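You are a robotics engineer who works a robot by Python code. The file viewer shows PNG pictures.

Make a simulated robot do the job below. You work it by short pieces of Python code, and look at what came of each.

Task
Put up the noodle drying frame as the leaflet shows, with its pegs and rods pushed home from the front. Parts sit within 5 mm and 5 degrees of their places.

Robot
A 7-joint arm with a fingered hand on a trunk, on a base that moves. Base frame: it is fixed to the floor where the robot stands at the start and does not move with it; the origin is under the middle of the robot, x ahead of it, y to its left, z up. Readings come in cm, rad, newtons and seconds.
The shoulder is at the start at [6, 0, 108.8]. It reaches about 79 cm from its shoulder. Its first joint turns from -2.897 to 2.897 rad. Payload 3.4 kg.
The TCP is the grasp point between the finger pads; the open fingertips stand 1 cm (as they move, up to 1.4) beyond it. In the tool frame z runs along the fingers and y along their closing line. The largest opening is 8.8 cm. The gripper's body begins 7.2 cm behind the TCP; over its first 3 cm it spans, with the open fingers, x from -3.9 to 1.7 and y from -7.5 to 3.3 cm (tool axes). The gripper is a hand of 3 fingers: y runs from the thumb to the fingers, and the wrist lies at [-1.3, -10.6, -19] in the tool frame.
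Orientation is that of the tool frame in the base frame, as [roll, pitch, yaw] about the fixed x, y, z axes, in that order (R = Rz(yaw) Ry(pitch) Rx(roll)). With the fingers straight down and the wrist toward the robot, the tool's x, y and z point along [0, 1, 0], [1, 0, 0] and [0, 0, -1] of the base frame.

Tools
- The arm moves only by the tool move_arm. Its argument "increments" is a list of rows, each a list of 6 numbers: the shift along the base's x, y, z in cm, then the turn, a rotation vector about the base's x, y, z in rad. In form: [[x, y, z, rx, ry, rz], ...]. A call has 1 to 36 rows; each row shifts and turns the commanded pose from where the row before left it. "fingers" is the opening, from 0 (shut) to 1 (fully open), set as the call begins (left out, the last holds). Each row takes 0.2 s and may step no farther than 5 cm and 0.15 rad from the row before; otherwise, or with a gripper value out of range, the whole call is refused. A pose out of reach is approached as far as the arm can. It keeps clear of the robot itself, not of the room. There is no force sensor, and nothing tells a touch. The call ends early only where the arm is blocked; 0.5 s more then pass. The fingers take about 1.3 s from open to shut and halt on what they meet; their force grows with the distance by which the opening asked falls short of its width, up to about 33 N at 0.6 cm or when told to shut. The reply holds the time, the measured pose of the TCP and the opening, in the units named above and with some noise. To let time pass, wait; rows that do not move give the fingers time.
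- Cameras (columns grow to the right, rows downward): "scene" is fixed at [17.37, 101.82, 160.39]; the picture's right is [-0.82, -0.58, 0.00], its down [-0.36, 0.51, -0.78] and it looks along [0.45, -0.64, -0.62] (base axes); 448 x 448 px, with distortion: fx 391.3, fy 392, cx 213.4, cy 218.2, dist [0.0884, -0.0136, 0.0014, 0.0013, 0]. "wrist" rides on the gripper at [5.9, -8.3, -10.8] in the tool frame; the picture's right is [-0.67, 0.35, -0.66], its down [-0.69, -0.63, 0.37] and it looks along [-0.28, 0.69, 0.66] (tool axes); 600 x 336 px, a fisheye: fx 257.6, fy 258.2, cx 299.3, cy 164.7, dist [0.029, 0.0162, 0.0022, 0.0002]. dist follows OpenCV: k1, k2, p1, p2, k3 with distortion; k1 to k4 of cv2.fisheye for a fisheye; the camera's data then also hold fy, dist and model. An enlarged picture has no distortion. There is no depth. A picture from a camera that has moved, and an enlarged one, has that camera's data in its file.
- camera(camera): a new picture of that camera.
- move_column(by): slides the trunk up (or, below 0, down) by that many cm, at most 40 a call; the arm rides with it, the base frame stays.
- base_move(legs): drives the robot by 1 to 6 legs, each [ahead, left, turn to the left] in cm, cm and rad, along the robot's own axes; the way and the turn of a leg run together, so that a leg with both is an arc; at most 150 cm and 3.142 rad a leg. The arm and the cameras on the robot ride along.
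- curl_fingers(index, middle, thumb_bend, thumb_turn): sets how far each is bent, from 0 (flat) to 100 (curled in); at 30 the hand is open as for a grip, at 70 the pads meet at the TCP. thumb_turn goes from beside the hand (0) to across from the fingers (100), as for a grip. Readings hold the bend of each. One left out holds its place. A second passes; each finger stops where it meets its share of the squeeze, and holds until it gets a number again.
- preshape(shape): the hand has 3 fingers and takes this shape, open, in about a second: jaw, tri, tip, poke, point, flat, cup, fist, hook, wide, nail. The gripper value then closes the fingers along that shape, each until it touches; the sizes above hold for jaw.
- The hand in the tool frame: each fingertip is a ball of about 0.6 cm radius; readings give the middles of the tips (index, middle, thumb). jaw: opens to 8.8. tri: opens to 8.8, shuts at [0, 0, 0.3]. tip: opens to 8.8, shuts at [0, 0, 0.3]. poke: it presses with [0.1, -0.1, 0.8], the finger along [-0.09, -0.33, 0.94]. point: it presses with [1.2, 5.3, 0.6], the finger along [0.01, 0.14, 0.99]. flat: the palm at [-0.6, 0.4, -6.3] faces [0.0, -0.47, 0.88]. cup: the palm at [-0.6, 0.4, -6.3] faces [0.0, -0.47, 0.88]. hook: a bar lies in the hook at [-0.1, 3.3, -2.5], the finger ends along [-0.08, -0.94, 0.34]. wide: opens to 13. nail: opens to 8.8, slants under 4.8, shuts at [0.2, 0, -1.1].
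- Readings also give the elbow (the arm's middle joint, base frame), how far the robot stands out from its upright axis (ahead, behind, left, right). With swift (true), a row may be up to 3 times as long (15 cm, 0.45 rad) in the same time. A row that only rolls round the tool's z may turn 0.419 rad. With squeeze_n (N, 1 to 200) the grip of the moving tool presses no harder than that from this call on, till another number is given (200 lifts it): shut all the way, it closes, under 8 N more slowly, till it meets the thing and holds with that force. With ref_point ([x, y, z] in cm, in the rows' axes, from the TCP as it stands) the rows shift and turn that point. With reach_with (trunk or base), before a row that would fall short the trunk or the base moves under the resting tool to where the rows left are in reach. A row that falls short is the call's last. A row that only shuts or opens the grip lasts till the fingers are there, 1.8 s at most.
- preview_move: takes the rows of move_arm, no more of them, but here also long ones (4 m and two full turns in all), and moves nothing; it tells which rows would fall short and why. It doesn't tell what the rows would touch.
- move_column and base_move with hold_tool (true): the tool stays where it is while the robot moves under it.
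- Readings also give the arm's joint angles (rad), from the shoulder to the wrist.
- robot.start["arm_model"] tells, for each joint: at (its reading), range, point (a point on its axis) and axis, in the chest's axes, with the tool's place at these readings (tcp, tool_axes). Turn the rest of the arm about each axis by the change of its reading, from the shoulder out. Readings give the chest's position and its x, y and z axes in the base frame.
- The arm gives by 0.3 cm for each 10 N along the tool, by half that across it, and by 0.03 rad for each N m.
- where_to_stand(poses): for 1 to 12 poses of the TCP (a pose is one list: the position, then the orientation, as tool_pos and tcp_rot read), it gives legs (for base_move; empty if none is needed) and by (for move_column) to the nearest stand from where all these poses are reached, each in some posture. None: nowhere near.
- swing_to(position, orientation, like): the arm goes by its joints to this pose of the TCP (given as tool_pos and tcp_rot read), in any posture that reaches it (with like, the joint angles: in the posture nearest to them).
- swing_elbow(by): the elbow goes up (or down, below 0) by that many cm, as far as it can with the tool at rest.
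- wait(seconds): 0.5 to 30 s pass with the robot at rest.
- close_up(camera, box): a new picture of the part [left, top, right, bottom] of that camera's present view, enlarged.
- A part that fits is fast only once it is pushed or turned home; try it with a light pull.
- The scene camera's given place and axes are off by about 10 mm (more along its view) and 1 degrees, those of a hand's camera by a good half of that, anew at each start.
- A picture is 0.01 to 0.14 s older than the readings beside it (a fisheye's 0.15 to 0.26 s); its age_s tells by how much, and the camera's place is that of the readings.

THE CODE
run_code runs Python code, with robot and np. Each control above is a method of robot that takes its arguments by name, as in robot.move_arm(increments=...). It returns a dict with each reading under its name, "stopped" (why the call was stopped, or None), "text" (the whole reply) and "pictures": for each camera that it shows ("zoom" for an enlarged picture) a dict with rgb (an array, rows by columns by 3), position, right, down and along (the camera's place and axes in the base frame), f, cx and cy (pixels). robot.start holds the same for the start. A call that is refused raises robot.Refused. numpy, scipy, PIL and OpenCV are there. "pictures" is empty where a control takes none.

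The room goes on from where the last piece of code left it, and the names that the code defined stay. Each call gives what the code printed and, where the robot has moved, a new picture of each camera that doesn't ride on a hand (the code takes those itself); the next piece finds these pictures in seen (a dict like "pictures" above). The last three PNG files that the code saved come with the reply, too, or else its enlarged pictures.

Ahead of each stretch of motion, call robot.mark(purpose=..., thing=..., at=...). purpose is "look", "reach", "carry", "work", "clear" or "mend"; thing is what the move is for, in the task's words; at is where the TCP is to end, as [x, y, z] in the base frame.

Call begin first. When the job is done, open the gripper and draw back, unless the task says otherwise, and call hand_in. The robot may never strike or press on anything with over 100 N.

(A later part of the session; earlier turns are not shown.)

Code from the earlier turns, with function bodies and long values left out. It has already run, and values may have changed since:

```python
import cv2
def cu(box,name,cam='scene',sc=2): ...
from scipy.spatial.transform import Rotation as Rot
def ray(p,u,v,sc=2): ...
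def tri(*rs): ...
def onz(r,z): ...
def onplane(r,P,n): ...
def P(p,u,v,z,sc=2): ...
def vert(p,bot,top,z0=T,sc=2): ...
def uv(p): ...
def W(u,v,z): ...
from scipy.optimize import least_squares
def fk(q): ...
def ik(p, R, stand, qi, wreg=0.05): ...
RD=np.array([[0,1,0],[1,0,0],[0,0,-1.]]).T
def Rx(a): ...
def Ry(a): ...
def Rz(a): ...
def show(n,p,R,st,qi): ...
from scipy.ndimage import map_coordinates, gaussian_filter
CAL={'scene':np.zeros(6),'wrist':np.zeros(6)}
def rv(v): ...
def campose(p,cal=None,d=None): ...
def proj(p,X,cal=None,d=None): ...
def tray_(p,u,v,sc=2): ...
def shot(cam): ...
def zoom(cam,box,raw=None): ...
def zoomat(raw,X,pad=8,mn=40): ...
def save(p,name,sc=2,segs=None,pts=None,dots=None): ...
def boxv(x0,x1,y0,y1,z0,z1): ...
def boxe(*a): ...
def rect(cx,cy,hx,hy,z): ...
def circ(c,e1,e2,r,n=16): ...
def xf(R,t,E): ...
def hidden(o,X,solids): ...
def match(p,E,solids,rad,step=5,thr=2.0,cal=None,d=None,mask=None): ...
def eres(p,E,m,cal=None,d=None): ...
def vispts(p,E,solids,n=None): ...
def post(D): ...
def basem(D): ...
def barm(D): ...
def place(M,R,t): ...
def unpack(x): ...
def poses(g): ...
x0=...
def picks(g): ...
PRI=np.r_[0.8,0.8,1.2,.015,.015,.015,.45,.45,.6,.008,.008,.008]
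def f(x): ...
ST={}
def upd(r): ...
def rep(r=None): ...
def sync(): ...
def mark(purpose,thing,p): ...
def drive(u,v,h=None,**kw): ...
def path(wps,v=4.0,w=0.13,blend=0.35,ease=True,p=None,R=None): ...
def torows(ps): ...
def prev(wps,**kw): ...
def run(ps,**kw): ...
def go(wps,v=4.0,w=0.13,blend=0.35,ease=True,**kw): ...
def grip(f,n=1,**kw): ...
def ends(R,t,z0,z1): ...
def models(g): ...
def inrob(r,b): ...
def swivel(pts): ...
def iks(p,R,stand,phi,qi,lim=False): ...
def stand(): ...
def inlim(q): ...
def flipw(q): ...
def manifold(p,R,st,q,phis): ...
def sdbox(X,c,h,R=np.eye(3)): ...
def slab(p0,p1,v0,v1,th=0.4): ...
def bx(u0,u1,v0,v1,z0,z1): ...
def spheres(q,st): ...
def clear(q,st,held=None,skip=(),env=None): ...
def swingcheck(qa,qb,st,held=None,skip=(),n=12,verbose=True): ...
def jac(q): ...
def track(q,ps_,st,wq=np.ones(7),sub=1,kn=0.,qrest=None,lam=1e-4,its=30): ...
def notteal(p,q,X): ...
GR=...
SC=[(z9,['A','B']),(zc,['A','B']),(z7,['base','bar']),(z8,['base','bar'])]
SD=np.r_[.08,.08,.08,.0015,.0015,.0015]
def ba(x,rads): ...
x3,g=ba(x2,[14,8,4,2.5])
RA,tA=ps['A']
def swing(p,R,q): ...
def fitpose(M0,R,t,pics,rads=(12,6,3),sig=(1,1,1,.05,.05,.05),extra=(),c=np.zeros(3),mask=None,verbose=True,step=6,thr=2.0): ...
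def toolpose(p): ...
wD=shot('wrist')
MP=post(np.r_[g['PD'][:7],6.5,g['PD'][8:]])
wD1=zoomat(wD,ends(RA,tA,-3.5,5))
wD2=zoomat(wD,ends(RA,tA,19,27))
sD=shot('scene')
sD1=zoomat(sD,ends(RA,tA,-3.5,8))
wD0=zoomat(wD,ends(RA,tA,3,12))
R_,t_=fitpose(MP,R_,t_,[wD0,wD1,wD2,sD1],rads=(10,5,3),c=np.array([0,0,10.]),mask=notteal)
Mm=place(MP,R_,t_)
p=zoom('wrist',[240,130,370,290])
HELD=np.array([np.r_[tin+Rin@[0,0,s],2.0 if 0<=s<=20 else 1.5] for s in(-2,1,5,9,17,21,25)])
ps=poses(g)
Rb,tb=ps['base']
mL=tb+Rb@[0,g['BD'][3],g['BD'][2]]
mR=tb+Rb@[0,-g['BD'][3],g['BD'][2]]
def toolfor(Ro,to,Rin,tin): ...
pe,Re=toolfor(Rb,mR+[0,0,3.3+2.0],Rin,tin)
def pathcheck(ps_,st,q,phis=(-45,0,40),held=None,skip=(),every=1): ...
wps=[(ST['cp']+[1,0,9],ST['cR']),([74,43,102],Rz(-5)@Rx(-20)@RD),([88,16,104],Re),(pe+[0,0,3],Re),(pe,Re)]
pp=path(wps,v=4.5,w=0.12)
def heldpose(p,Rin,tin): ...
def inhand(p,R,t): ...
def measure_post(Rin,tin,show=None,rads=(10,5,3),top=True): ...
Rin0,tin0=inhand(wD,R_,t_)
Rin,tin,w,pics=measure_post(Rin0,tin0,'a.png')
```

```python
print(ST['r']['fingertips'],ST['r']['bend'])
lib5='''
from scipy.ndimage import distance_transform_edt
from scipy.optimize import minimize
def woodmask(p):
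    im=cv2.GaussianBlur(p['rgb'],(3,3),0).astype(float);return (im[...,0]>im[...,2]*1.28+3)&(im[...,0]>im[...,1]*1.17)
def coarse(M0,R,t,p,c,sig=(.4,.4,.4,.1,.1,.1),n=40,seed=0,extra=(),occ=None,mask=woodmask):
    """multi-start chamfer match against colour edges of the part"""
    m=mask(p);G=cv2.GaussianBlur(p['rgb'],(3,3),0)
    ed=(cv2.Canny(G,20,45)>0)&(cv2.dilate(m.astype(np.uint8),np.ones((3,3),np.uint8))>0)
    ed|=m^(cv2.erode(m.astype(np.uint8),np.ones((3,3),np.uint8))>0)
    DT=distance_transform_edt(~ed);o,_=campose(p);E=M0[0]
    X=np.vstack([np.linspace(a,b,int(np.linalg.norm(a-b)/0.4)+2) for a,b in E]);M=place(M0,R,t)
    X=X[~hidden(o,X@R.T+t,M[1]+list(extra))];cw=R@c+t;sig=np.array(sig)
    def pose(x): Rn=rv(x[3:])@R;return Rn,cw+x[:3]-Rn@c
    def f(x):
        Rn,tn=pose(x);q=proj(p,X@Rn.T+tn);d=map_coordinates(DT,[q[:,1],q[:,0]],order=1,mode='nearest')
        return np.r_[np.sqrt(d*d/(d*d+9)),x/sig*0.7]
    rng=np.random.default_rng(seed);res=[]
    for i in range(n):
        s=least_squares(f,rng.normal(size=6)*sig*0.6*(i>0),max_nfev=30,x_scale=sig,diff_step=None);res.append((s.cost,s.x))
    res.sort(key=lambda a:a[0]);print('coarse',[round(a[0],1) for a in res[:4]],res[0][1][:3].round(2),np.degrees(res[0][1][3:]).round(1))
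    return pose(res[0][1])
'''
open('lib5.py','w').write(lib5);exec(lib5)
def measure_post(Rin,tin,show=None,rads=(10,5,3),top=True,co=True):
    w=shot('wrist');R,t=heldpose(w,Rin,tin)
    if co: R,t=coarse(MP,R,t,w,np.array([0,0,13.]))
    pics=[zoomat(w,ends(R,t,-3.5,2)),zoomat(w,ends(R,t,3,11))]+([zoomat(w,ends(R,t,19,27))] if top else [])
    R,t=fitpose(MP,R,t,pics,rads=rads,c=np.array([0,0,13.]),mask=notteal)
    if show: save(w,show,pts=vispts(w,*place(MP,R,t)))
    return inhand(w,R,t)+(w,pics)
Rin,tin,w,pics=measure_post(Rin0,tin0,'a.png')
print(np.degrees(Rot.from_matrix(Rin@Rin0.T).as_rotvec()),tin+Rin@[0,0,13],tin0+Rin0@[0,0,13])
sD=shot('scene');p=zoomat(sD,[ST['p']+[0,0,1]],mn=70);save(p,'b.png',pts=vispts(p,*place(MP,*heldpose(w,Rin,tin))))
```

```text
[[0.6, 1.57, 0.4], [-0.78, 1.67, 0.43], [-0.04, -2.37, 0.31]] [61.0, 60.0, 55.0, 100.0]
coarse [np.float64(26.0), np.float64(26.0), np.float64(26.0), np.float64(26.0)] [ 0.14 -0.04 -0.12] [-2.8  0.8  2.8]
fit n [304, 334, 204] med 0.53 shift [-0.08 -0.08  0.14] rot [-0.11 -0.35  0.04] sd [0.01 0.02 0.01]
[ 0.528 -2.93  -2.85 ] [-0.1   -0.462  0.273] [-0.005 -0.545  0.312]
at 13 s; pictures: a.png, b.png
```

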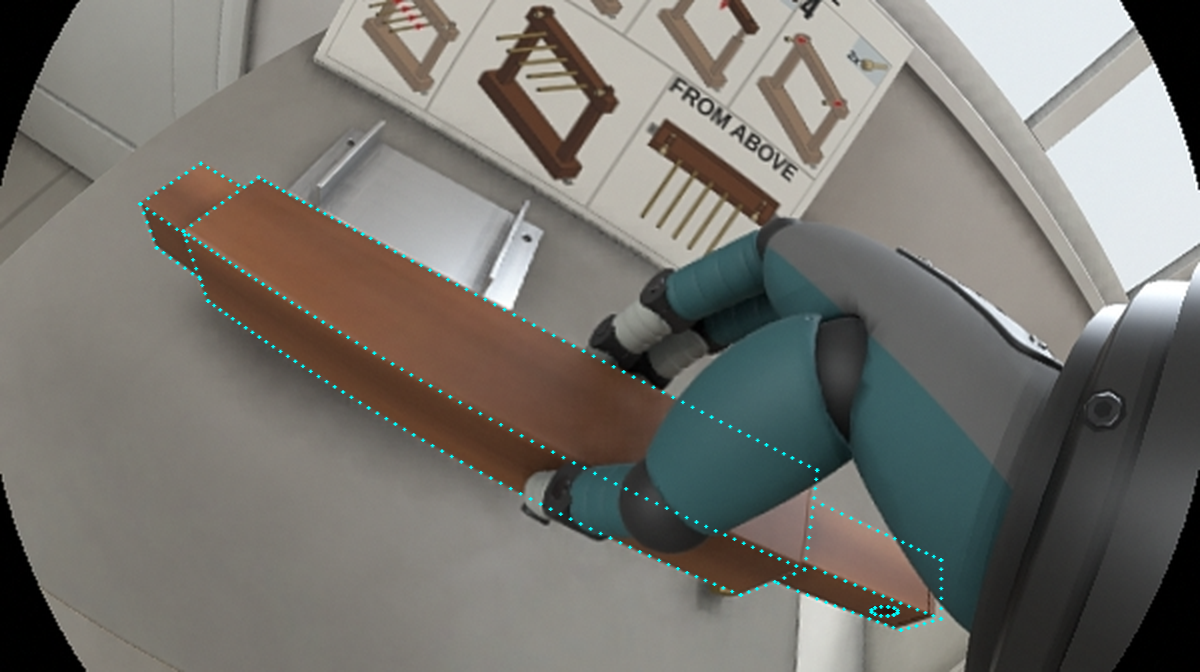

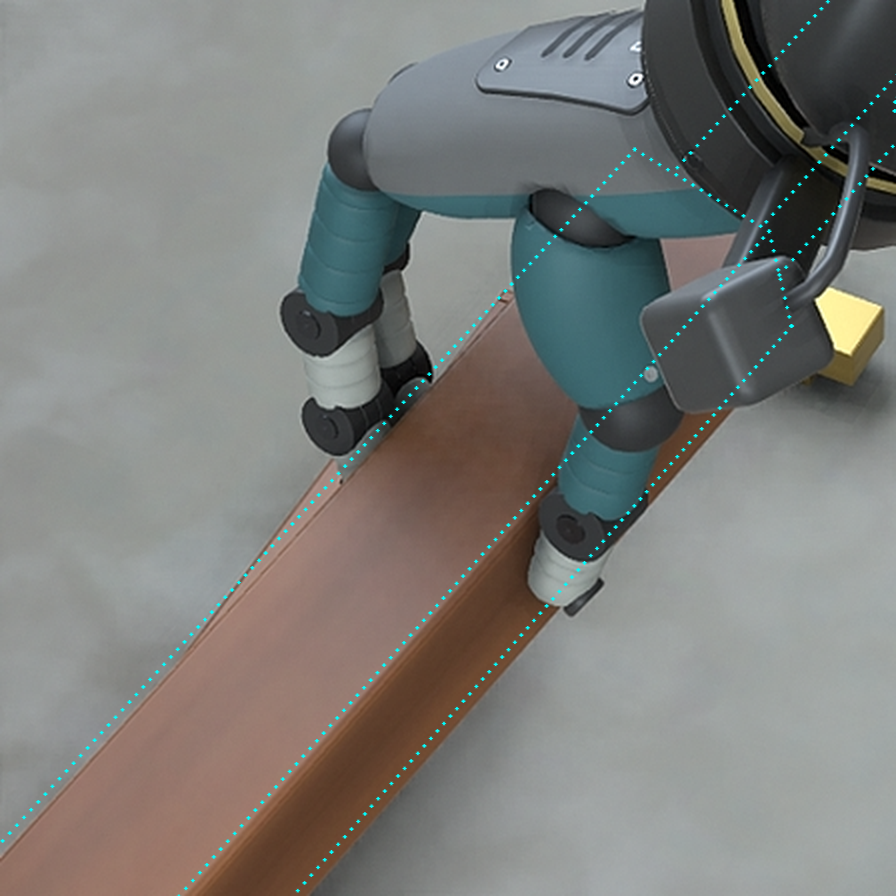

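```python
pe,Re=toolfor(Rb,mR+[0,0,3.3+2.0],Rin,tin);print(pe)
wps=[([74,43,102],Rz(-5)@Rx(-20)@RD),([88,16,104.5],Re),(pe+[0,0,3.5],Re),(pe,Re)]
mark('carry','post',pe-[0,0,5.3])
go(wps,v=4.5,w=0.12)
print(clear(ST['q'],stand())[:3],ST['r']['fingertips'])
Rin1,tin1=Rin,tin
Rin,tin,w,pics=measure_post(Rin1,tin1,'a.png')
print(np.degrees(Rot.from_matrix(Rin@Rin1.T).as_rotvec()),tin+Rin@[0,0,13])
M=models(g);Mm=place(MP,*heldpose(w,Rin,tin))
s=shot('scene');ps_=zoomat(s,[mR+[0,0,2]],mn=50);save(ps_,'b.png',pts=vispts(ps_,np.r_[Mm[0],M['base'][0]],Mm[1]+M['base'][1]))
pw=zoomat(w,[mR+[0,0,2]],mn=100);save(pw,'c.png',1.5,pts=vispts(pw,np.r_[Mm[0],M['base'][0]],Mm[1]+M['base'][1]))
```

```text
[ 91.978  -7.641 100.148]
t=17.8 stop=None tcp=[ 91.97  -7.81 100.07] w=1.81 q=[ 0.33  0.81  0.43  1.44 -1.92  1.    0.8 ] elbow=[ 55.   6. 124.] base=[28.399 11.25  -0.013] chestz=108.3 err=[-0.   -0.17 -0.08] rot=[ 0.07 -0.07 -0.1 ]
[(7.8, 'rleaf', 'fore'), (11.6, 'sill', 'finger'), (14.0, 'wall', 'finger')] [[0.6, 1.57, 0.4], [-0.78, 1.67, 0.43], [0.12, -2.45, 0.3]]
coarse [np.float64(39.1), np.float64(39.1), np.float64(39.1), np.float64(39.1)] [ 0.13 -0.12 -0.09] [ 2.6 -2.1 -1.7]
fit n [299, 329, 211] med 0.57 shift [-0.09  0.17 -0.09] rot [-1.12 -0.55  0.4 ] sd [0.   0.01 0.02]
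[0.061 1.546 2.862] [ 0.079 -0.433  0.299]
at 18 s; pictures: scene, a.png, b.png, c.png
```

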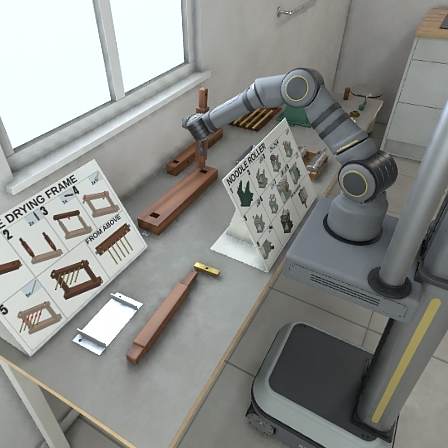

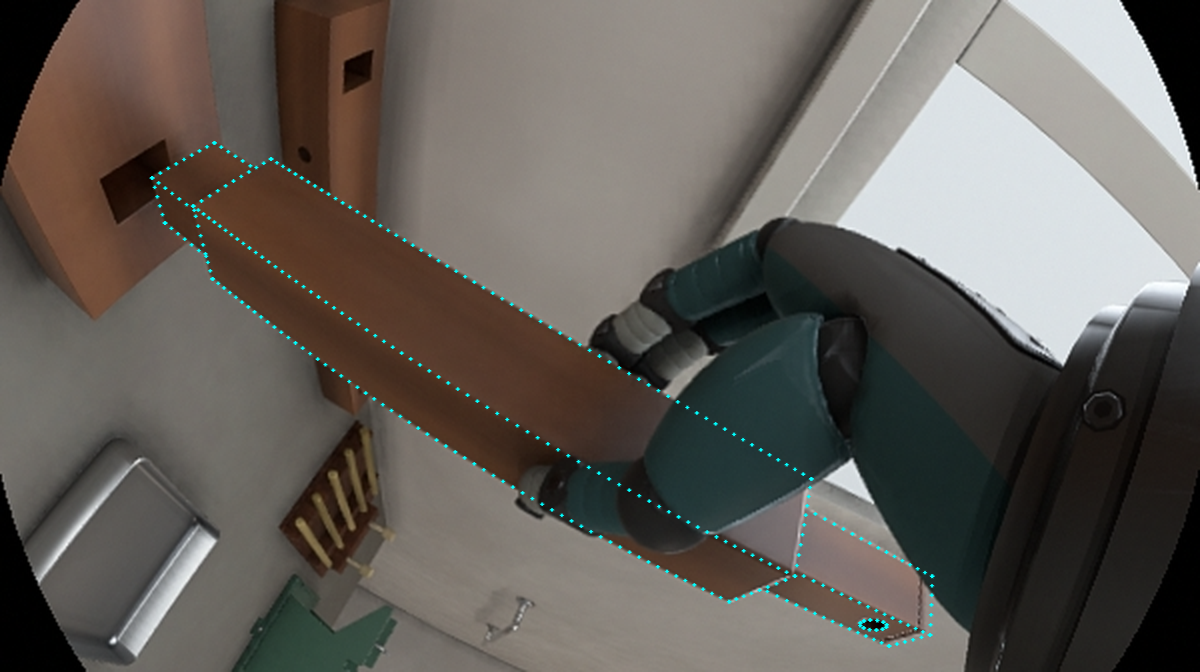

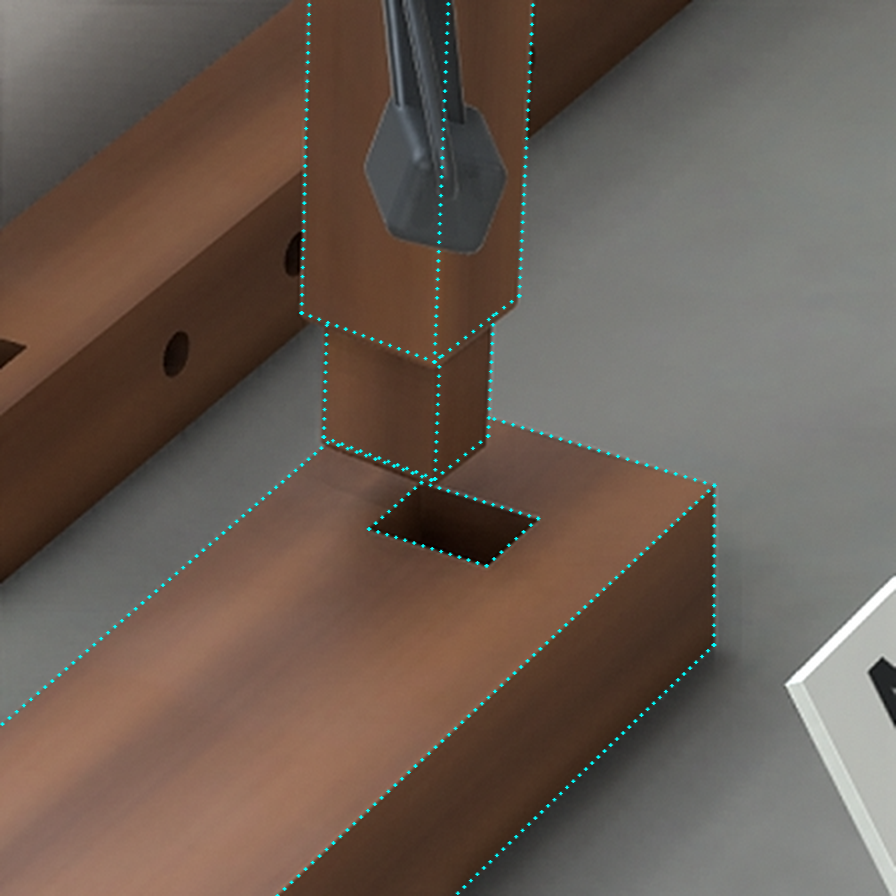

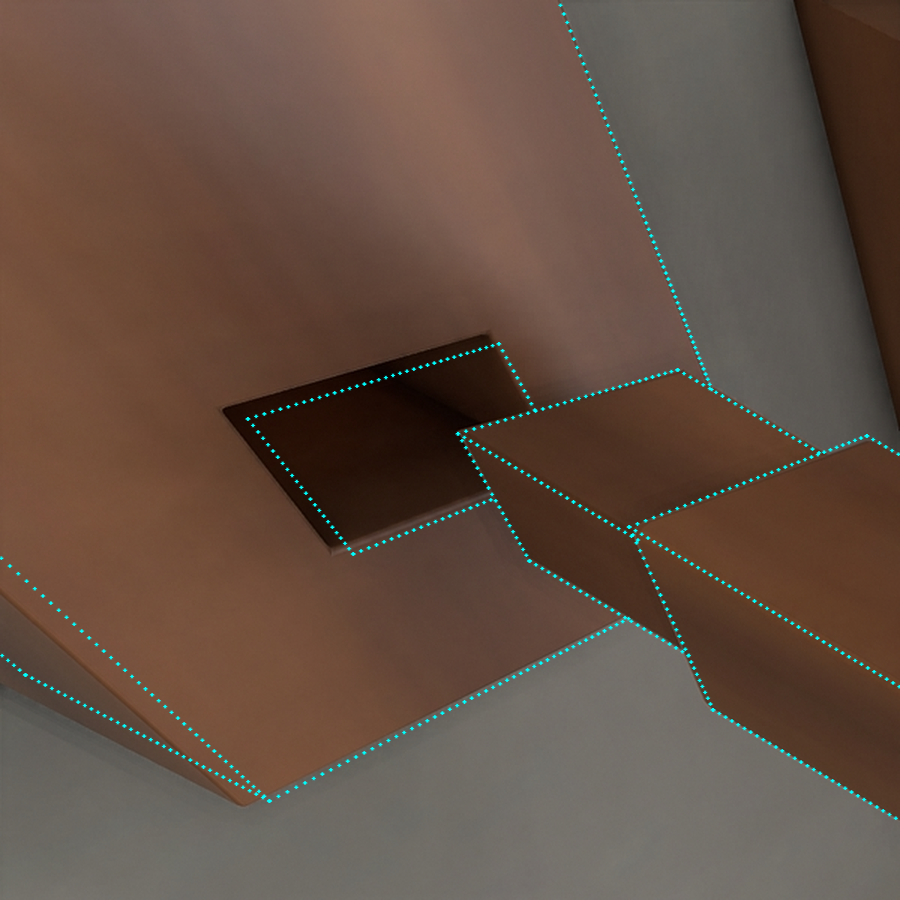

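```python
wE=w
pbar=zoomat(w,xf(*poses(g)['bar'],boxv(-2.2,2.2,5,18.6,0,4)));pbase2=zoomat(w,[mR+[0,0,0]],mn=190)
ptray=zoom('wrist',[130,200,210,300]);save(ptray,'a.png',1.5)
lib6='''
def locate(pics,statics,extra=(),rads=(20,10,5,3),sig=(.3,.3,.3,.005,.005,.005),mask=None,verbose=True):
    """fit the pose correction d of a group of wrist pictures to known static models"""
    E=np.concatenate([m[0] for m in statics]);S=sum([m[1] for m in statics],[])+list(extra);d=np.zeros(6)
    for rad in rads:
        ms=[(p,match(p,E,S,rad*max(1,p['f']/1200),step=7,d=d,mask=mask)) for p in pics];k=max(1,rad/4)
        def f(d):
            r=np.concatenate([eres(p,E,m,None,d)/max(1,p['f']/1200) for p,m in ms]);return np.r_[np.sign(r)*np.sqrt(np.log1p(r*r/k/k))*0.5,d/np.array(sig)]
        s=least_squares(f,d,x_scale='jac');d=s.x
    if verbose: print('locate n',[len(m[0]) for _,m in ms],'med %.2f'%(np.median(abs(s.fun))/.5),d[:3].round(2),np.degrees(d[3:]).round(2))
    return d
'''
open('lib6.py','w').write(lib6);exec(lib6)
d=locate([pw,pbar,pbase2],[M['base'],M['bar']],extra=Mm[1],mask=notteal)
for p in [w,pw,pbar,pbase2,ptray]+pics: p['d']=d
save(pbase2,'b.png',1.5,pts=vispts(pbase2,np.r_[M['bar'][0],M['base'][0]],M['base'][1]+M['bar'][1]))
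save(pbar,'c.png',1.5,pts=vispts(pbar,np.r_[M['bar'][0],M['base'][0]],M['base'][1]+M['bar'][1]))
```

```text
locate n [154, 237, 136] med 0.15 [ 0.2  -0.5  -0.41] [ 0.02 -0.06  0.36]
at 18 s; pictures: a.png, b.png, c.png
```

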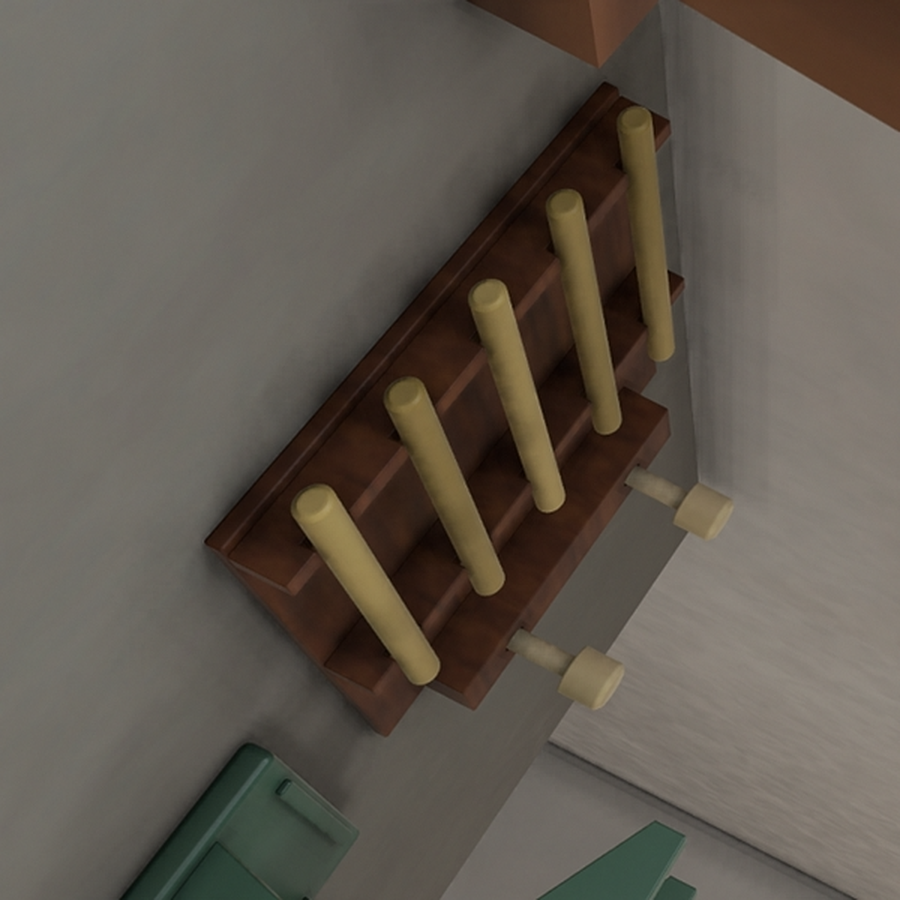

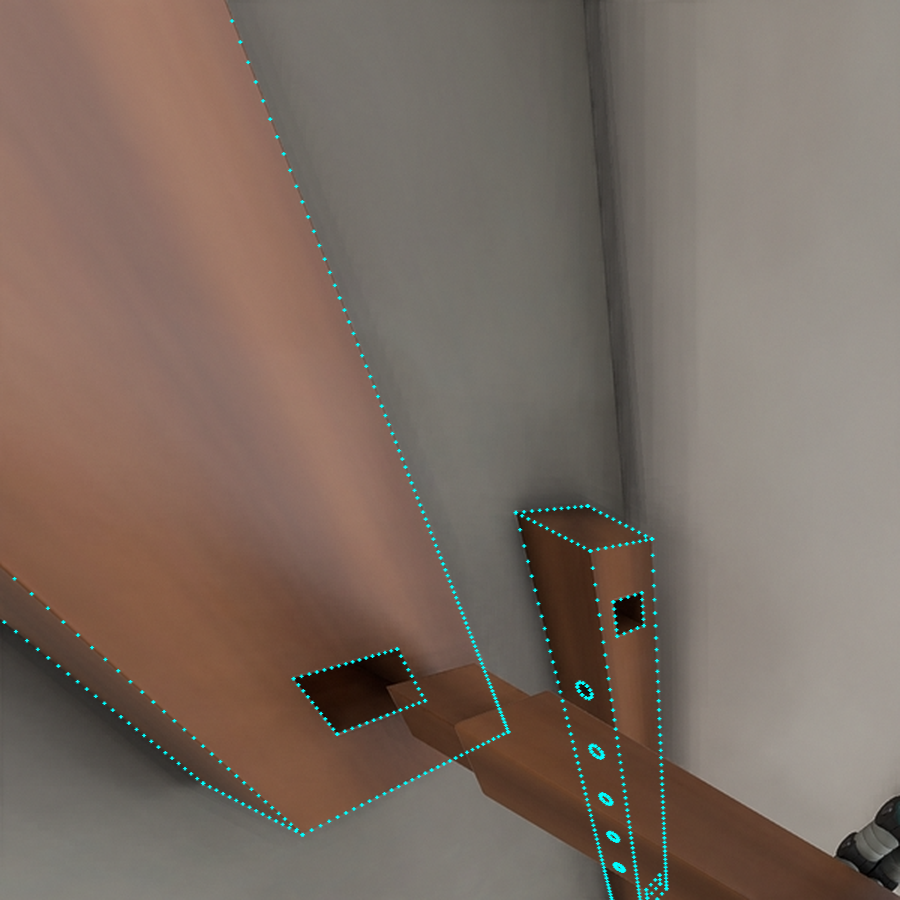

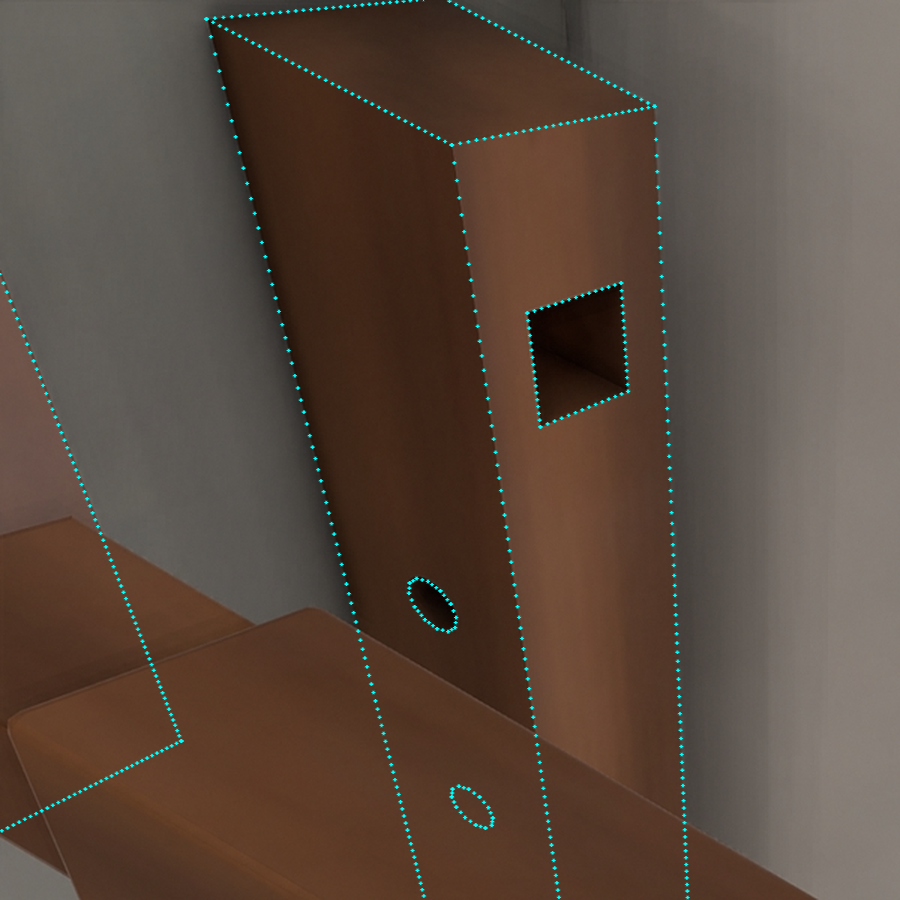

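```python
wC1=None
OCC={}
def ba(x,rads):
    x=np.r_[x,np.zeros(50+6*len(GR)-len(x))]
    for rad in rads:
        g=unpack(x);CAL['scene']=g['cs'];CAL['wrist']=g['cw'];M=models(g);ms=[]
        for gi,grp in [(-1,SC)]+list(enumerate(GR)):
            for p,ks in grp:
                if gi>=0: p['d']=x[50+6*gi:56+6*gi]
                so=sum([M[k][1] for k in ks],[])+([xf(*campose(p)[::-1],s_) for s_ in p['occ']] if 'occ' in p else [])
                for k in ks: ms.append((gi,p,k,match(p,M[k][0],so,rad*max(1,p['f']/1200),step=8,mask=notteal)))
        def f(x):
            g=unpack(x);M=models(g)
            r=np.concatenate([eres(p,M[k][0],m,g['cs'] if gi<0 else g['cw'],None if gi<0 else x[50+6*gi:56+6*gi])/max(1,p['f']/1200) for gi,p,k,m in ms])
            r=np.sign(r)*np.sqrt(np.log1p(r*r))*0.3
            return np.r_[r,x[:12]/PRI,(x[12:50]-x0[12:])/20,x[50:]/np.tile(SD,len(GR))]
        s=least_squares(f,x,max_nfev=15,x_scale='jac');x=s.x;print(rad,len(s.fun),np.median(abs(s.fun))/0.3)
    g=unpack(x);CAL['scene']=g['cs'];CAL['wrist']=g['cw']
    for gi,grp in enumerate(GR):
        for p,_ in grp: p['d']=x[50+6*gi:56+6*gi]
    return x,g
def setocc(ps_,solids):
    for p in ps_:
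        o,R=campose(p);p['occ']=[(s_-o)@R for s_ in solids]
Mm=place(MP,*heldpose(w,Rin,tin));setocc([pw,pbar,pbase2],Mm[1])
GR.append([(pw,['base']),(pbar,['bar']),(pbase2,['base','bar'])])
SD=np.r_[.1,.1,.1,.0015,.0015,.0015]
o_,R_c=campose(w);postcam=(R_c.T@heldpose(w,Rin,tin)[0],R_c.T@(heldpose(w,Rin,tin)[1]-o_))
x4,g=ba(np.r_[x3,d],[4,3,2.5])
for k in g: print(k,g[k])
print(x4[50:].reshape(-1,6))
for p in [w,ptray]+pics: p['d']=x4[-6:]
M=models(g);T=g['T'];Rb,tb=poses(g)['base'];mL=tb+Rb@[0,g['BD'][3],g['BD'][2]];mR=tb+Rb@[0,-g['BD'][3],g['BD'][2]]
MP=post(np.r_[g['PD'][:7],6.45,g['PD'][8:]])
o_,R_c=campose(w);R,t=R_c@postcam[0],o_+R_c@postcam[1]
def rel(R,t,Rt,tt,pt): print('  tip offset',(Rt.T@(t+R@pt-tt)).round(2),'rot',np.degrees(Rot.from_matrix(Rt.T@R).as_rotvec()).round(2))
tip=np.array([0,0,-3.3])
R,t=fitpose(MP,R,t,pics+[pw],rads=(6,3),c=tip,mask=notteal);rel(R,t,Rb,mR,tip)
ps2=zoomat(s,ends(R,t,18,27),mn=50)
R,t=fitpose(MP,R,t,pics+[pw,ps_,ps2],rads=(8,5,3),c=tip,mask=notteal);rel(R,t,Rb,mR,tip)
Mm=place(MP,R,t)
save(ps_,'b.png',pts=vispts(ps_,np.r_[Mm[0],M['base'][0]],Mm[1]+M['base'][1]));save(ps2,'a.png',pts=vispts(ps2,*Mm))
save(pw,'c.png',1.5,pts=vispts(pw,np.r_[Mm[0],M['base'][0]],Mm[1]+M['base'][1]))
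```

```text
4 4973 0.28182783542232515
3 4960 0.2745145657486396
2.5 4923 0.27280611233195956
cs [ 0.77  -0.377  0.72  -0.009  0.001  0.01 ]
cw [-0.093  0.142  0.185 -0.003  0.006 -0.004]
T 78.00915668223851
A [ 60.117  64.253 -12.717]
B [67.613 61.837  2.597]
base [91.456  7.541 -0.903]
bar [103.785 -23.176  -0.872]
PD [ 1.638 19.882  1.365  1.01   3.303  1.064  0.896  5.959  4.507  0.439]
BD [ 3.986 18.939  3.964 14.963  1.441  1.044]
RD [ 2.2   18.465  3.992 14.971  1.129  0.951  4.989  2.006  0.531]
[[ 0.027  0.041  0.001 -0.    -0.    -0.   ]
 [ 0.035 -0.041  0.065 -0.     0.    -0.   ]
 [-0.056  0.034 -0.046  0.     0.     0.001]
 [ 0.002 -0.021 -0.023 -0.    -0.     0.   ]]
fit n [297, 327, 212, 204] med 0.62 shift [-0.03  0.06  0.06] rot [ 0.03 -0.01  0.04] sd [0.01 0.01 0.01]
  tip offset [1.11 0.03 1.51] rot [ 1.55 -2.97 -1.  ]
fit n [293, 329, 207, 197, 150, 210] med 0.52 shift [ 0.03 -0.05 -0.05] rot [-0.31 -0.16 -0.  ] sd [0.01 0.01 0.01]
  tip offset [ 1.13 -0.02  1.46] rot [ 1.25 -3.14 -0.99]
at 18 s; pictures: b.png, a.png, c.png
```

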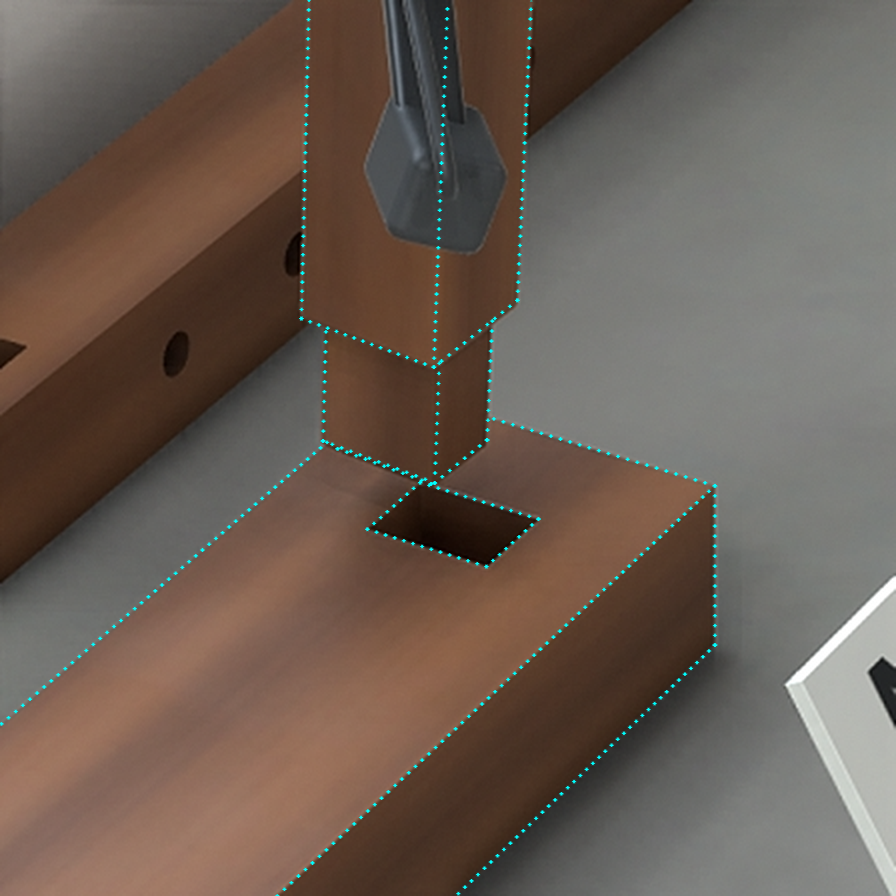

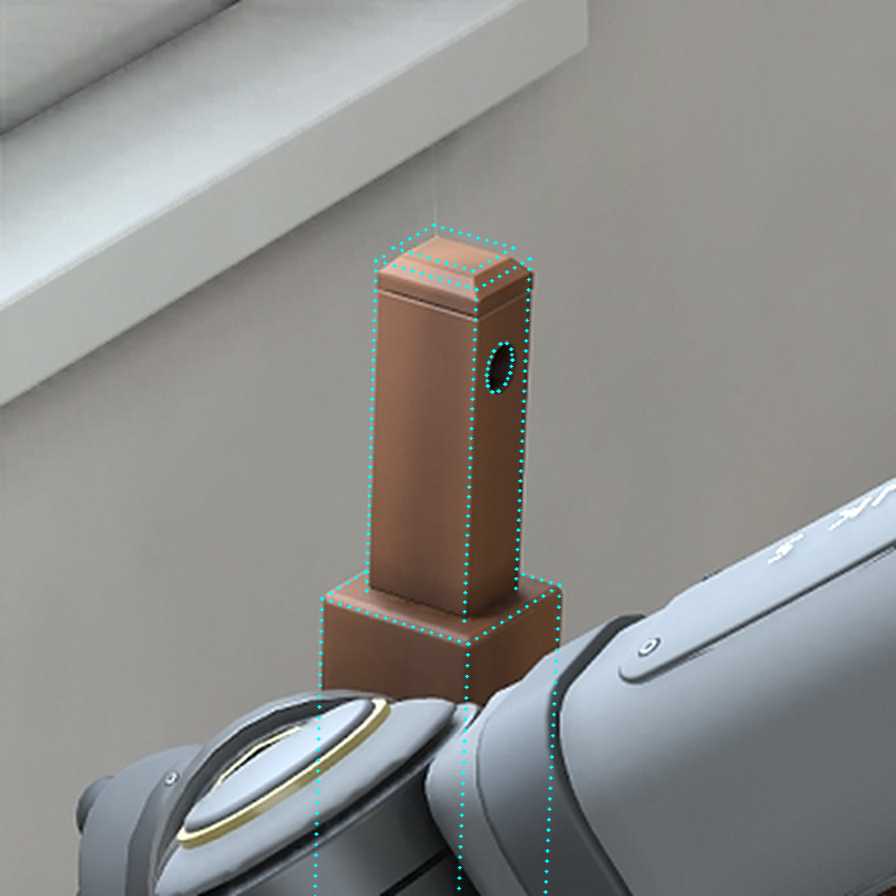

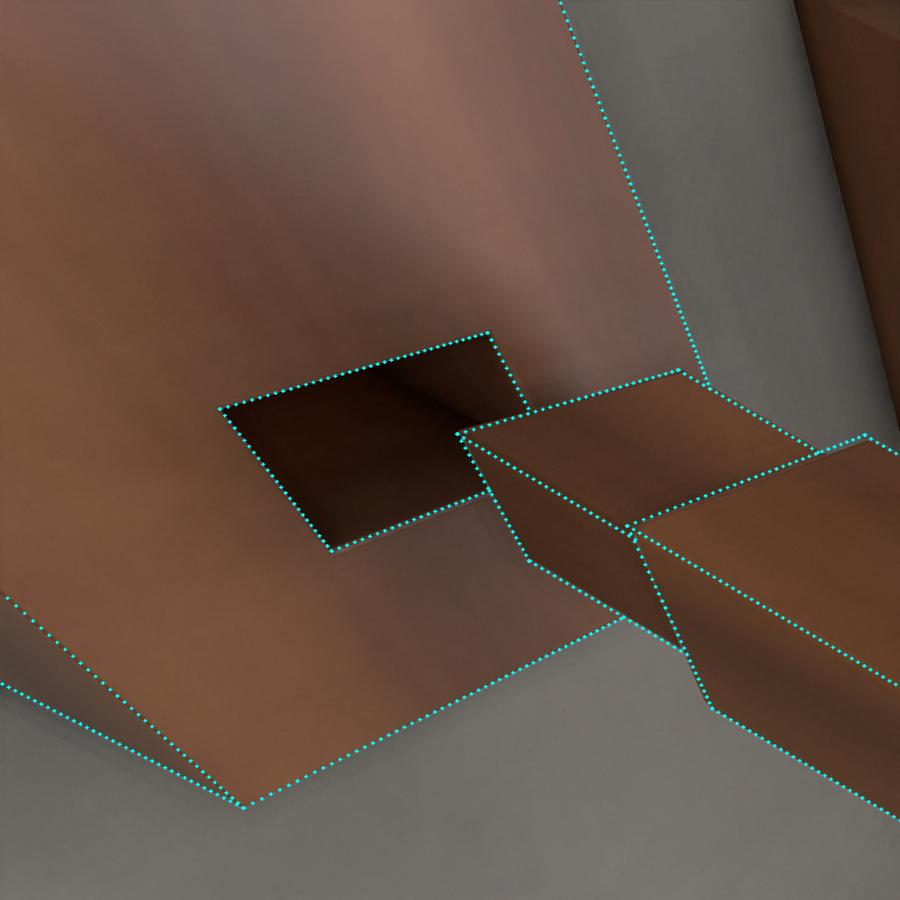

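```python
def post(D,ct=0.3):
    hb,L,bx,by,bl,tx,ty,tl,hz,hr=D
    e=0.045;cb=0.22
    E=boxe(-hb+e,hb-e,-hb+e,hb-e,e,L-e)
    E+=boxe(-bx,bx,-by,by,-bl+cb,0)[:4]+rect(0,0,bx,by,-bl+cb)+rect(0,0,bx-cb,by-cb,-bl)
    E+=boxe(-tx,tx,-ty,ty,L,L+tl-ct)[:4]+rect(0,0,tx,ty,L+tl-ct)+rect(0,0,tx-ct,ty-ct,L+tl)+rect(0,0,tx,ty,L+tl-0.6)
    E+=circ([-tx,0,L+hz],[0,1,0],[0,0,1],hr,12)
    S=[boxv(-hb+e,hb-e,-hb+e,hb-e,e,L-e),np.r_[boxv(-bx,bx,-by,by,-bl+cb,0),boxv(-bx+cb,bx-cb,-by+cb,by-cb,-bl,-1)],np.r_[boxv(-tx,tx,-ty,ty,L,L+tl-ct),boxv(-tx+ct,tx-ct,-ty+ct,ty-ct,L+1,L+tl)]]
    return np.array(E),S
PDv=g['PD'].copy();PDv[7]=6.35;MP=post(PDv)
def corrected(R,t,Rn,tn,gain=1.0):
    """commanded tool pose that takes the held part from (R,t) to (Rn,tn)"""
    dR=Rn@R.T;return tn+dR@(ST['cp']-t),dR@ST['cR']
Rin,tin=inhand(w,R,t)
p1,R1=corrected(R,t,Rb,mR+[0,0,3.3+0.45])
mark('carry','post',p1-[0,0,3.75])
go([(p1,R1)],v=0.8,w=0.03)
def look_post(Rin,tin,m,statics,show=True):
    w=shot('wrist');s=shot('scene');R,t=heldpose(w,Rin,tin)
    pw=zoomat(w,[m+[0,0,1]],mn=100);pb=zoomat(w,[m],mn=190);pics=[zoomat(w,ends(R,t,3,11)),zoomat(w,ends(R,t,19,27))]
    d=locate([pw,pb],statics,extra=place(MP,R,t)[1],mask=notteal,rads=(14,7,3))
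    for p in [w,pw,pb]+pics: p['d']=d
    R,t=heldpose(w,Rin,tin)
    R,t=fitpose(MP,R,t,pics+[pw],rads=(12,6,3),c=tip,mask=notteal,extra=statics[0][1]);rel(R,t,Rb,m,tip)
    s1=zoomat(s,[m+[0,0,2]],mn=50);s2=zoomat(s,ends(R,t,18,27),mn=50)
    R,t=fitpose(MP,R,t,pics+[pw,s1,s2],rads=(8,5,3),c=tip,mask=notteal,extra=statics[0][1]);rel(R,t,Rb,m,tip)
    Mm=place(MP,R,t)
    if show:
        for p,n,sc in((s1,'b.png',2),(pw,'c.png',1.5)): save(p,n,sc,pts=vispts(p,np.r_[Mm[0],statics[0][0]],Mm[1]+statics[0][1]))
    return R,t,w
R,t,w=look_post(Rin,tin,mR,[M['base'],M['bar']])
```

```text
t=19.0 stop=None tcp=[91.8  -7.25 99.17] w=1.82 q=[ 0.34  0.83  0.46  1.44 -1.92  1.02  0.75] elbow=[ 55.   5. 124.] base=[28.399 11.25  -0.013] chestz=108.4 err=[0.03 0.01 0.03] rot=[-0.3  -0.07 -0.02]
locate n [99, 113] med 0.14 [-0.1   0.02  0.13] [ 0.02 -0.22  0.02]
fit n [307, 92, 144] med 0.78 shift [-0.65  0.06  0.19] rot [ 0.64  2.24 -0.07] sd [0.01 0.02 0.02]
  tip offset [-0.6   0.06  0.76] rot [0.41 2.07 0.07]
fit n [326, 234, 245, 165, 219] med 0.63 shift [-0.09 -0.02 -0.03] rot [-0.08  0.48  0.78] sd [0.01 0.01 0.01]
  tip offset [-0.68  0.04  0.73] rot [0.3  2.56 0.84]
at 19 s; pictures: scene, b.png, c.png
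```

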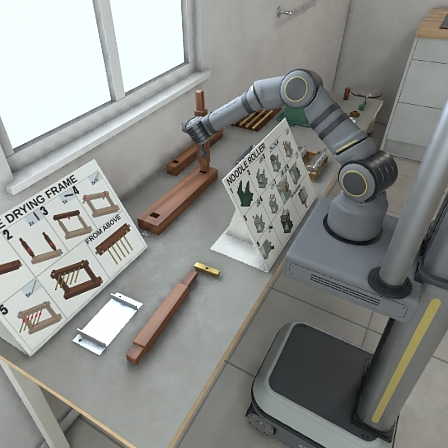

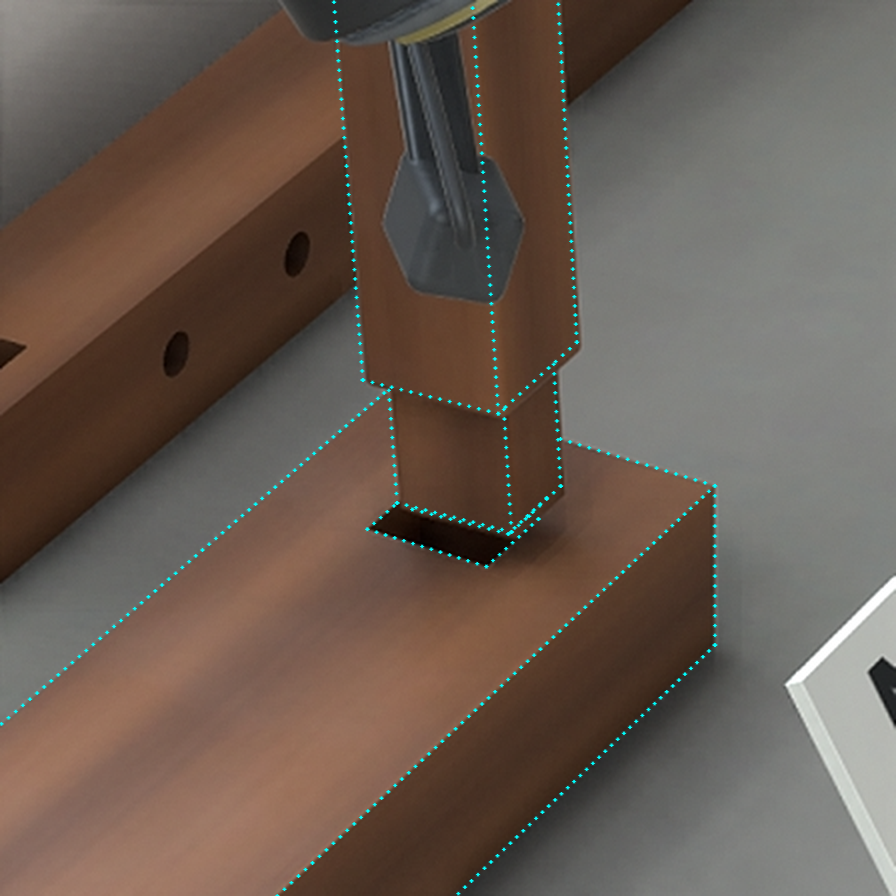

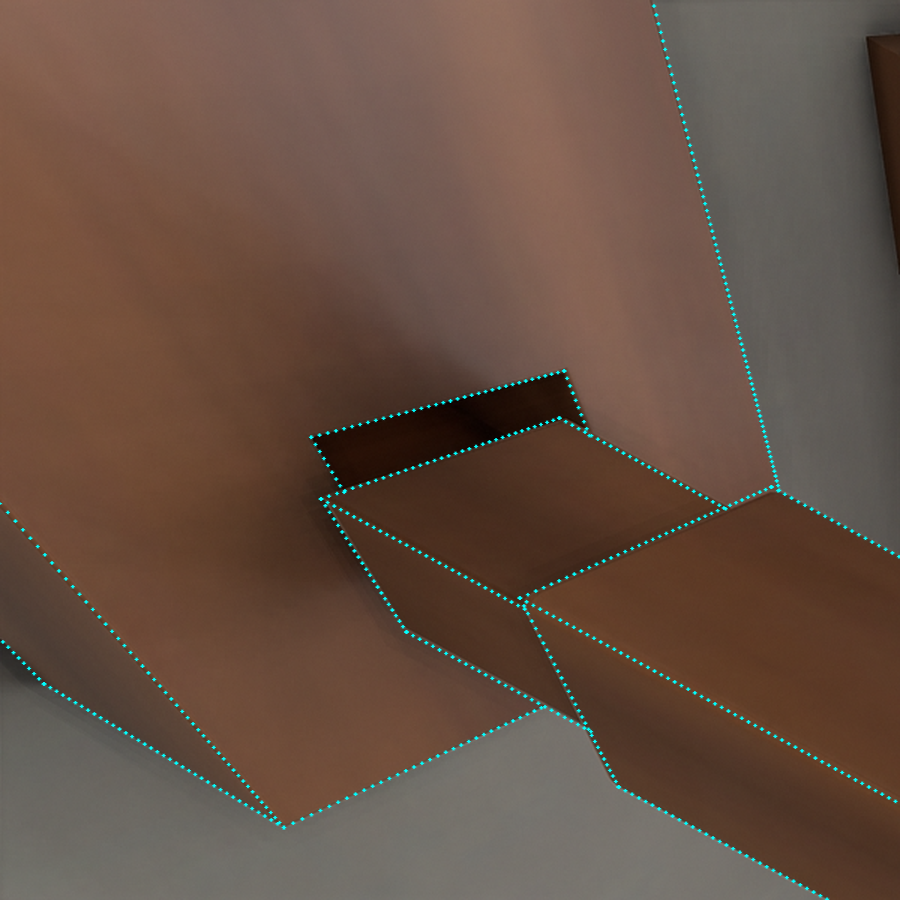

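```python
Rin,tin=inhand(w,R,t);print(ST['r']['fingertips'],ST['r']['bend'])
for i in range(2):
    r=upd(robot.wait(seconds=0.5));print(r['time_s'],r['fingertips'],r['bend'],r['grip_width'])
    R,t,w=look_post(Rin,tin,mR,[M['base'],M['bar']],show=False);Rin,tin=inhand(w,R,t)
```

```text
[[0.6, 1.57, 0.4], [-0.78, 1.67, 0.43], [-0.03, -2.29, 0.3]] [61.0, 60.0, 55.0, 100.0]
19.5 [[0.6, 1.57, 0.4], [-0.78, 1.67, 0.43], [-0.03, -2.29, 0.3]] [61.0, 60.0, 56.0, 100.0] 1.82
locate n [94, 114] med 0.13 [-0.11  0.05  0.03] [-0.05 -0.14  0.04]
fit n [328, 228, 250] med 0.64 shift [-0.18  0.01  0.05] rot [0.09 0.66 0.12] sd [0.01 0.02 0.02]
  tip offset [-0.89  0.06  0.69] rot [0.34 3.28 0.97]
fit n [326, 228, 249, 168, 221] med 0.53 shift [ 0.   -0.01 -0.02] rot [-0.06 -0.03  0.12] sd [0.01 0.01 0.01]
  tip offset [-0.88  0.05  0.67] rot [0.28 3.25 1.09]
20.0 [[0.6, 1.57, 0.4], [-0.78, 1.67, 0.43], [0.09, -2.32, 0.34]] [61.0, 60.0, 55.0, 100.0] 1.82
locate n [92, 114] med 0.13 [-0.1   0.05  0.04] [-0.03 -0.12  0.02]
fit n [333, 241, 249] med 0.65 shift [ 0.36  0.05 -0.05] rot [ 0.09 -1.25 -0.44] sd [0.01 0.02 0.02]
  tip offset [-0.52  0.1   0.63] rot [0.41 2.01 0.63]
fit n [332, 245, 251, 167, 221] med 0.57 shift [ 0.01 -0.02 -0.02] rot [-0.07 -0.06 -0.  ] sd [0.01 0.01 0.01]
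  tip offset [-0.51  0.08  0.6 ] rot [0.34 1.95 0.62]
at 20 s; pictures: scene, 115_zoom.png, 116_zoom.png, 117_zoom.png
```

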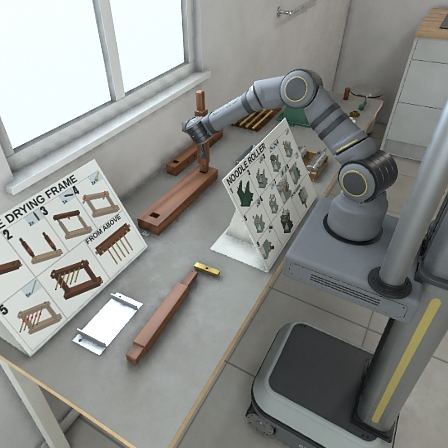

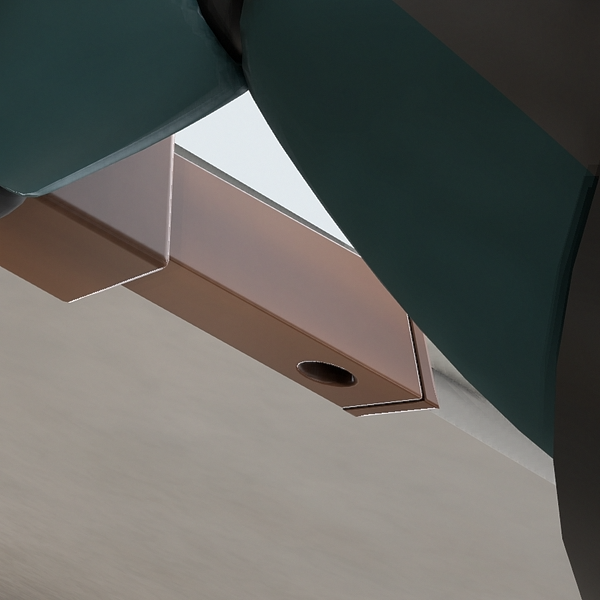

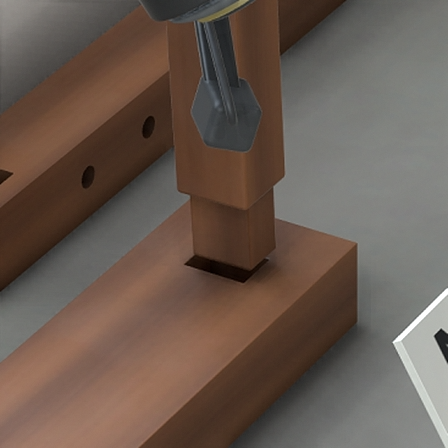

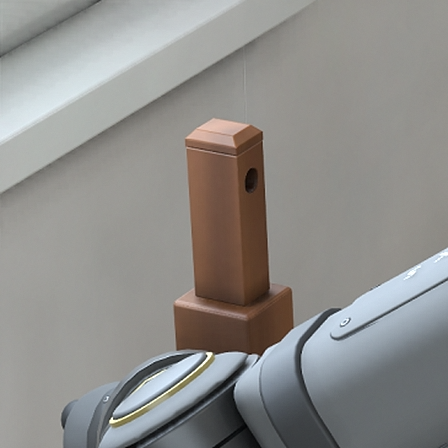

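```python
def quick(Rin,tin):
    w=shot('wrist');R,t=heldpose(w,Rin,tin)
    pics=[zoomat(w,ends(R,t,-3.5,2)),zoomat(w,ends(R,t,3,11)),zoomat(w,ends(R,t,19,27))]
    R,t=fitpose(MP,R,t,pics,rads=(25,12,6,3),c=tip,mask=notteal,verbose=False);a,b=inhand(w,R,t)
    print(ST['r']['time_s'],'tip in tool',(b+a@tip).round(2),ST['r']['fingertips'][2],ST['r']['bend'],ST['r']['grip_width']);return a,b
Rin,tin=quick(Rin,tin)
grip(0.0,squeeze_n=20)
Rin,tin=quick(Rin,tin)
for i in range(3):
    upd(robot.wait(seconds=0.5));Rin,tin=quick(Rin,tin)
save(shot('wrist'),'a.png',1)
```

```text
20.0 tip in tool [15.17 -0.57  6.74] [0.09, -2.32, 0.34] [61.0, 60.0, 55.0, 100.0] 1.82
t=20.7 stop=None tcp=[91.8  -7.26 99.17] w=1.96 q=[ 0.34  0.83  0.46  1.44 -1.92  1.02  0.75] elbow=[ 55.   5. 124.] base=[28.399 11.25  -0.013] chestz=108.4 err=[ 0.03 -0.    0.03] rot=[-0.18 -0.22  0.06]
20.7 tip in tool [14.62 -1.    5.12] [0.35, -2.4, 0.29] [61.0, 62.0, 55.0, 99.0] 1.96
21.2 tip in tool [14.37 -1.03  4.45] [-0.02, -2.37, 0.26] [61.0, 61.0, 55.0, 100.0] 1.95
21.7 tip in tool [15.14 -0.63  6.52] [-0.08, -2.52, 0.32] [61.0, 60.0, 55.0, 100.0] 1.98
22.2 tip in tool [15.13 -0.77  6.53] [-0.08, -2.52, 0.32] [61.0, 60.0, 55.0, 100.0] 1.99
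at 22 s; pictures: scene, a.png
```

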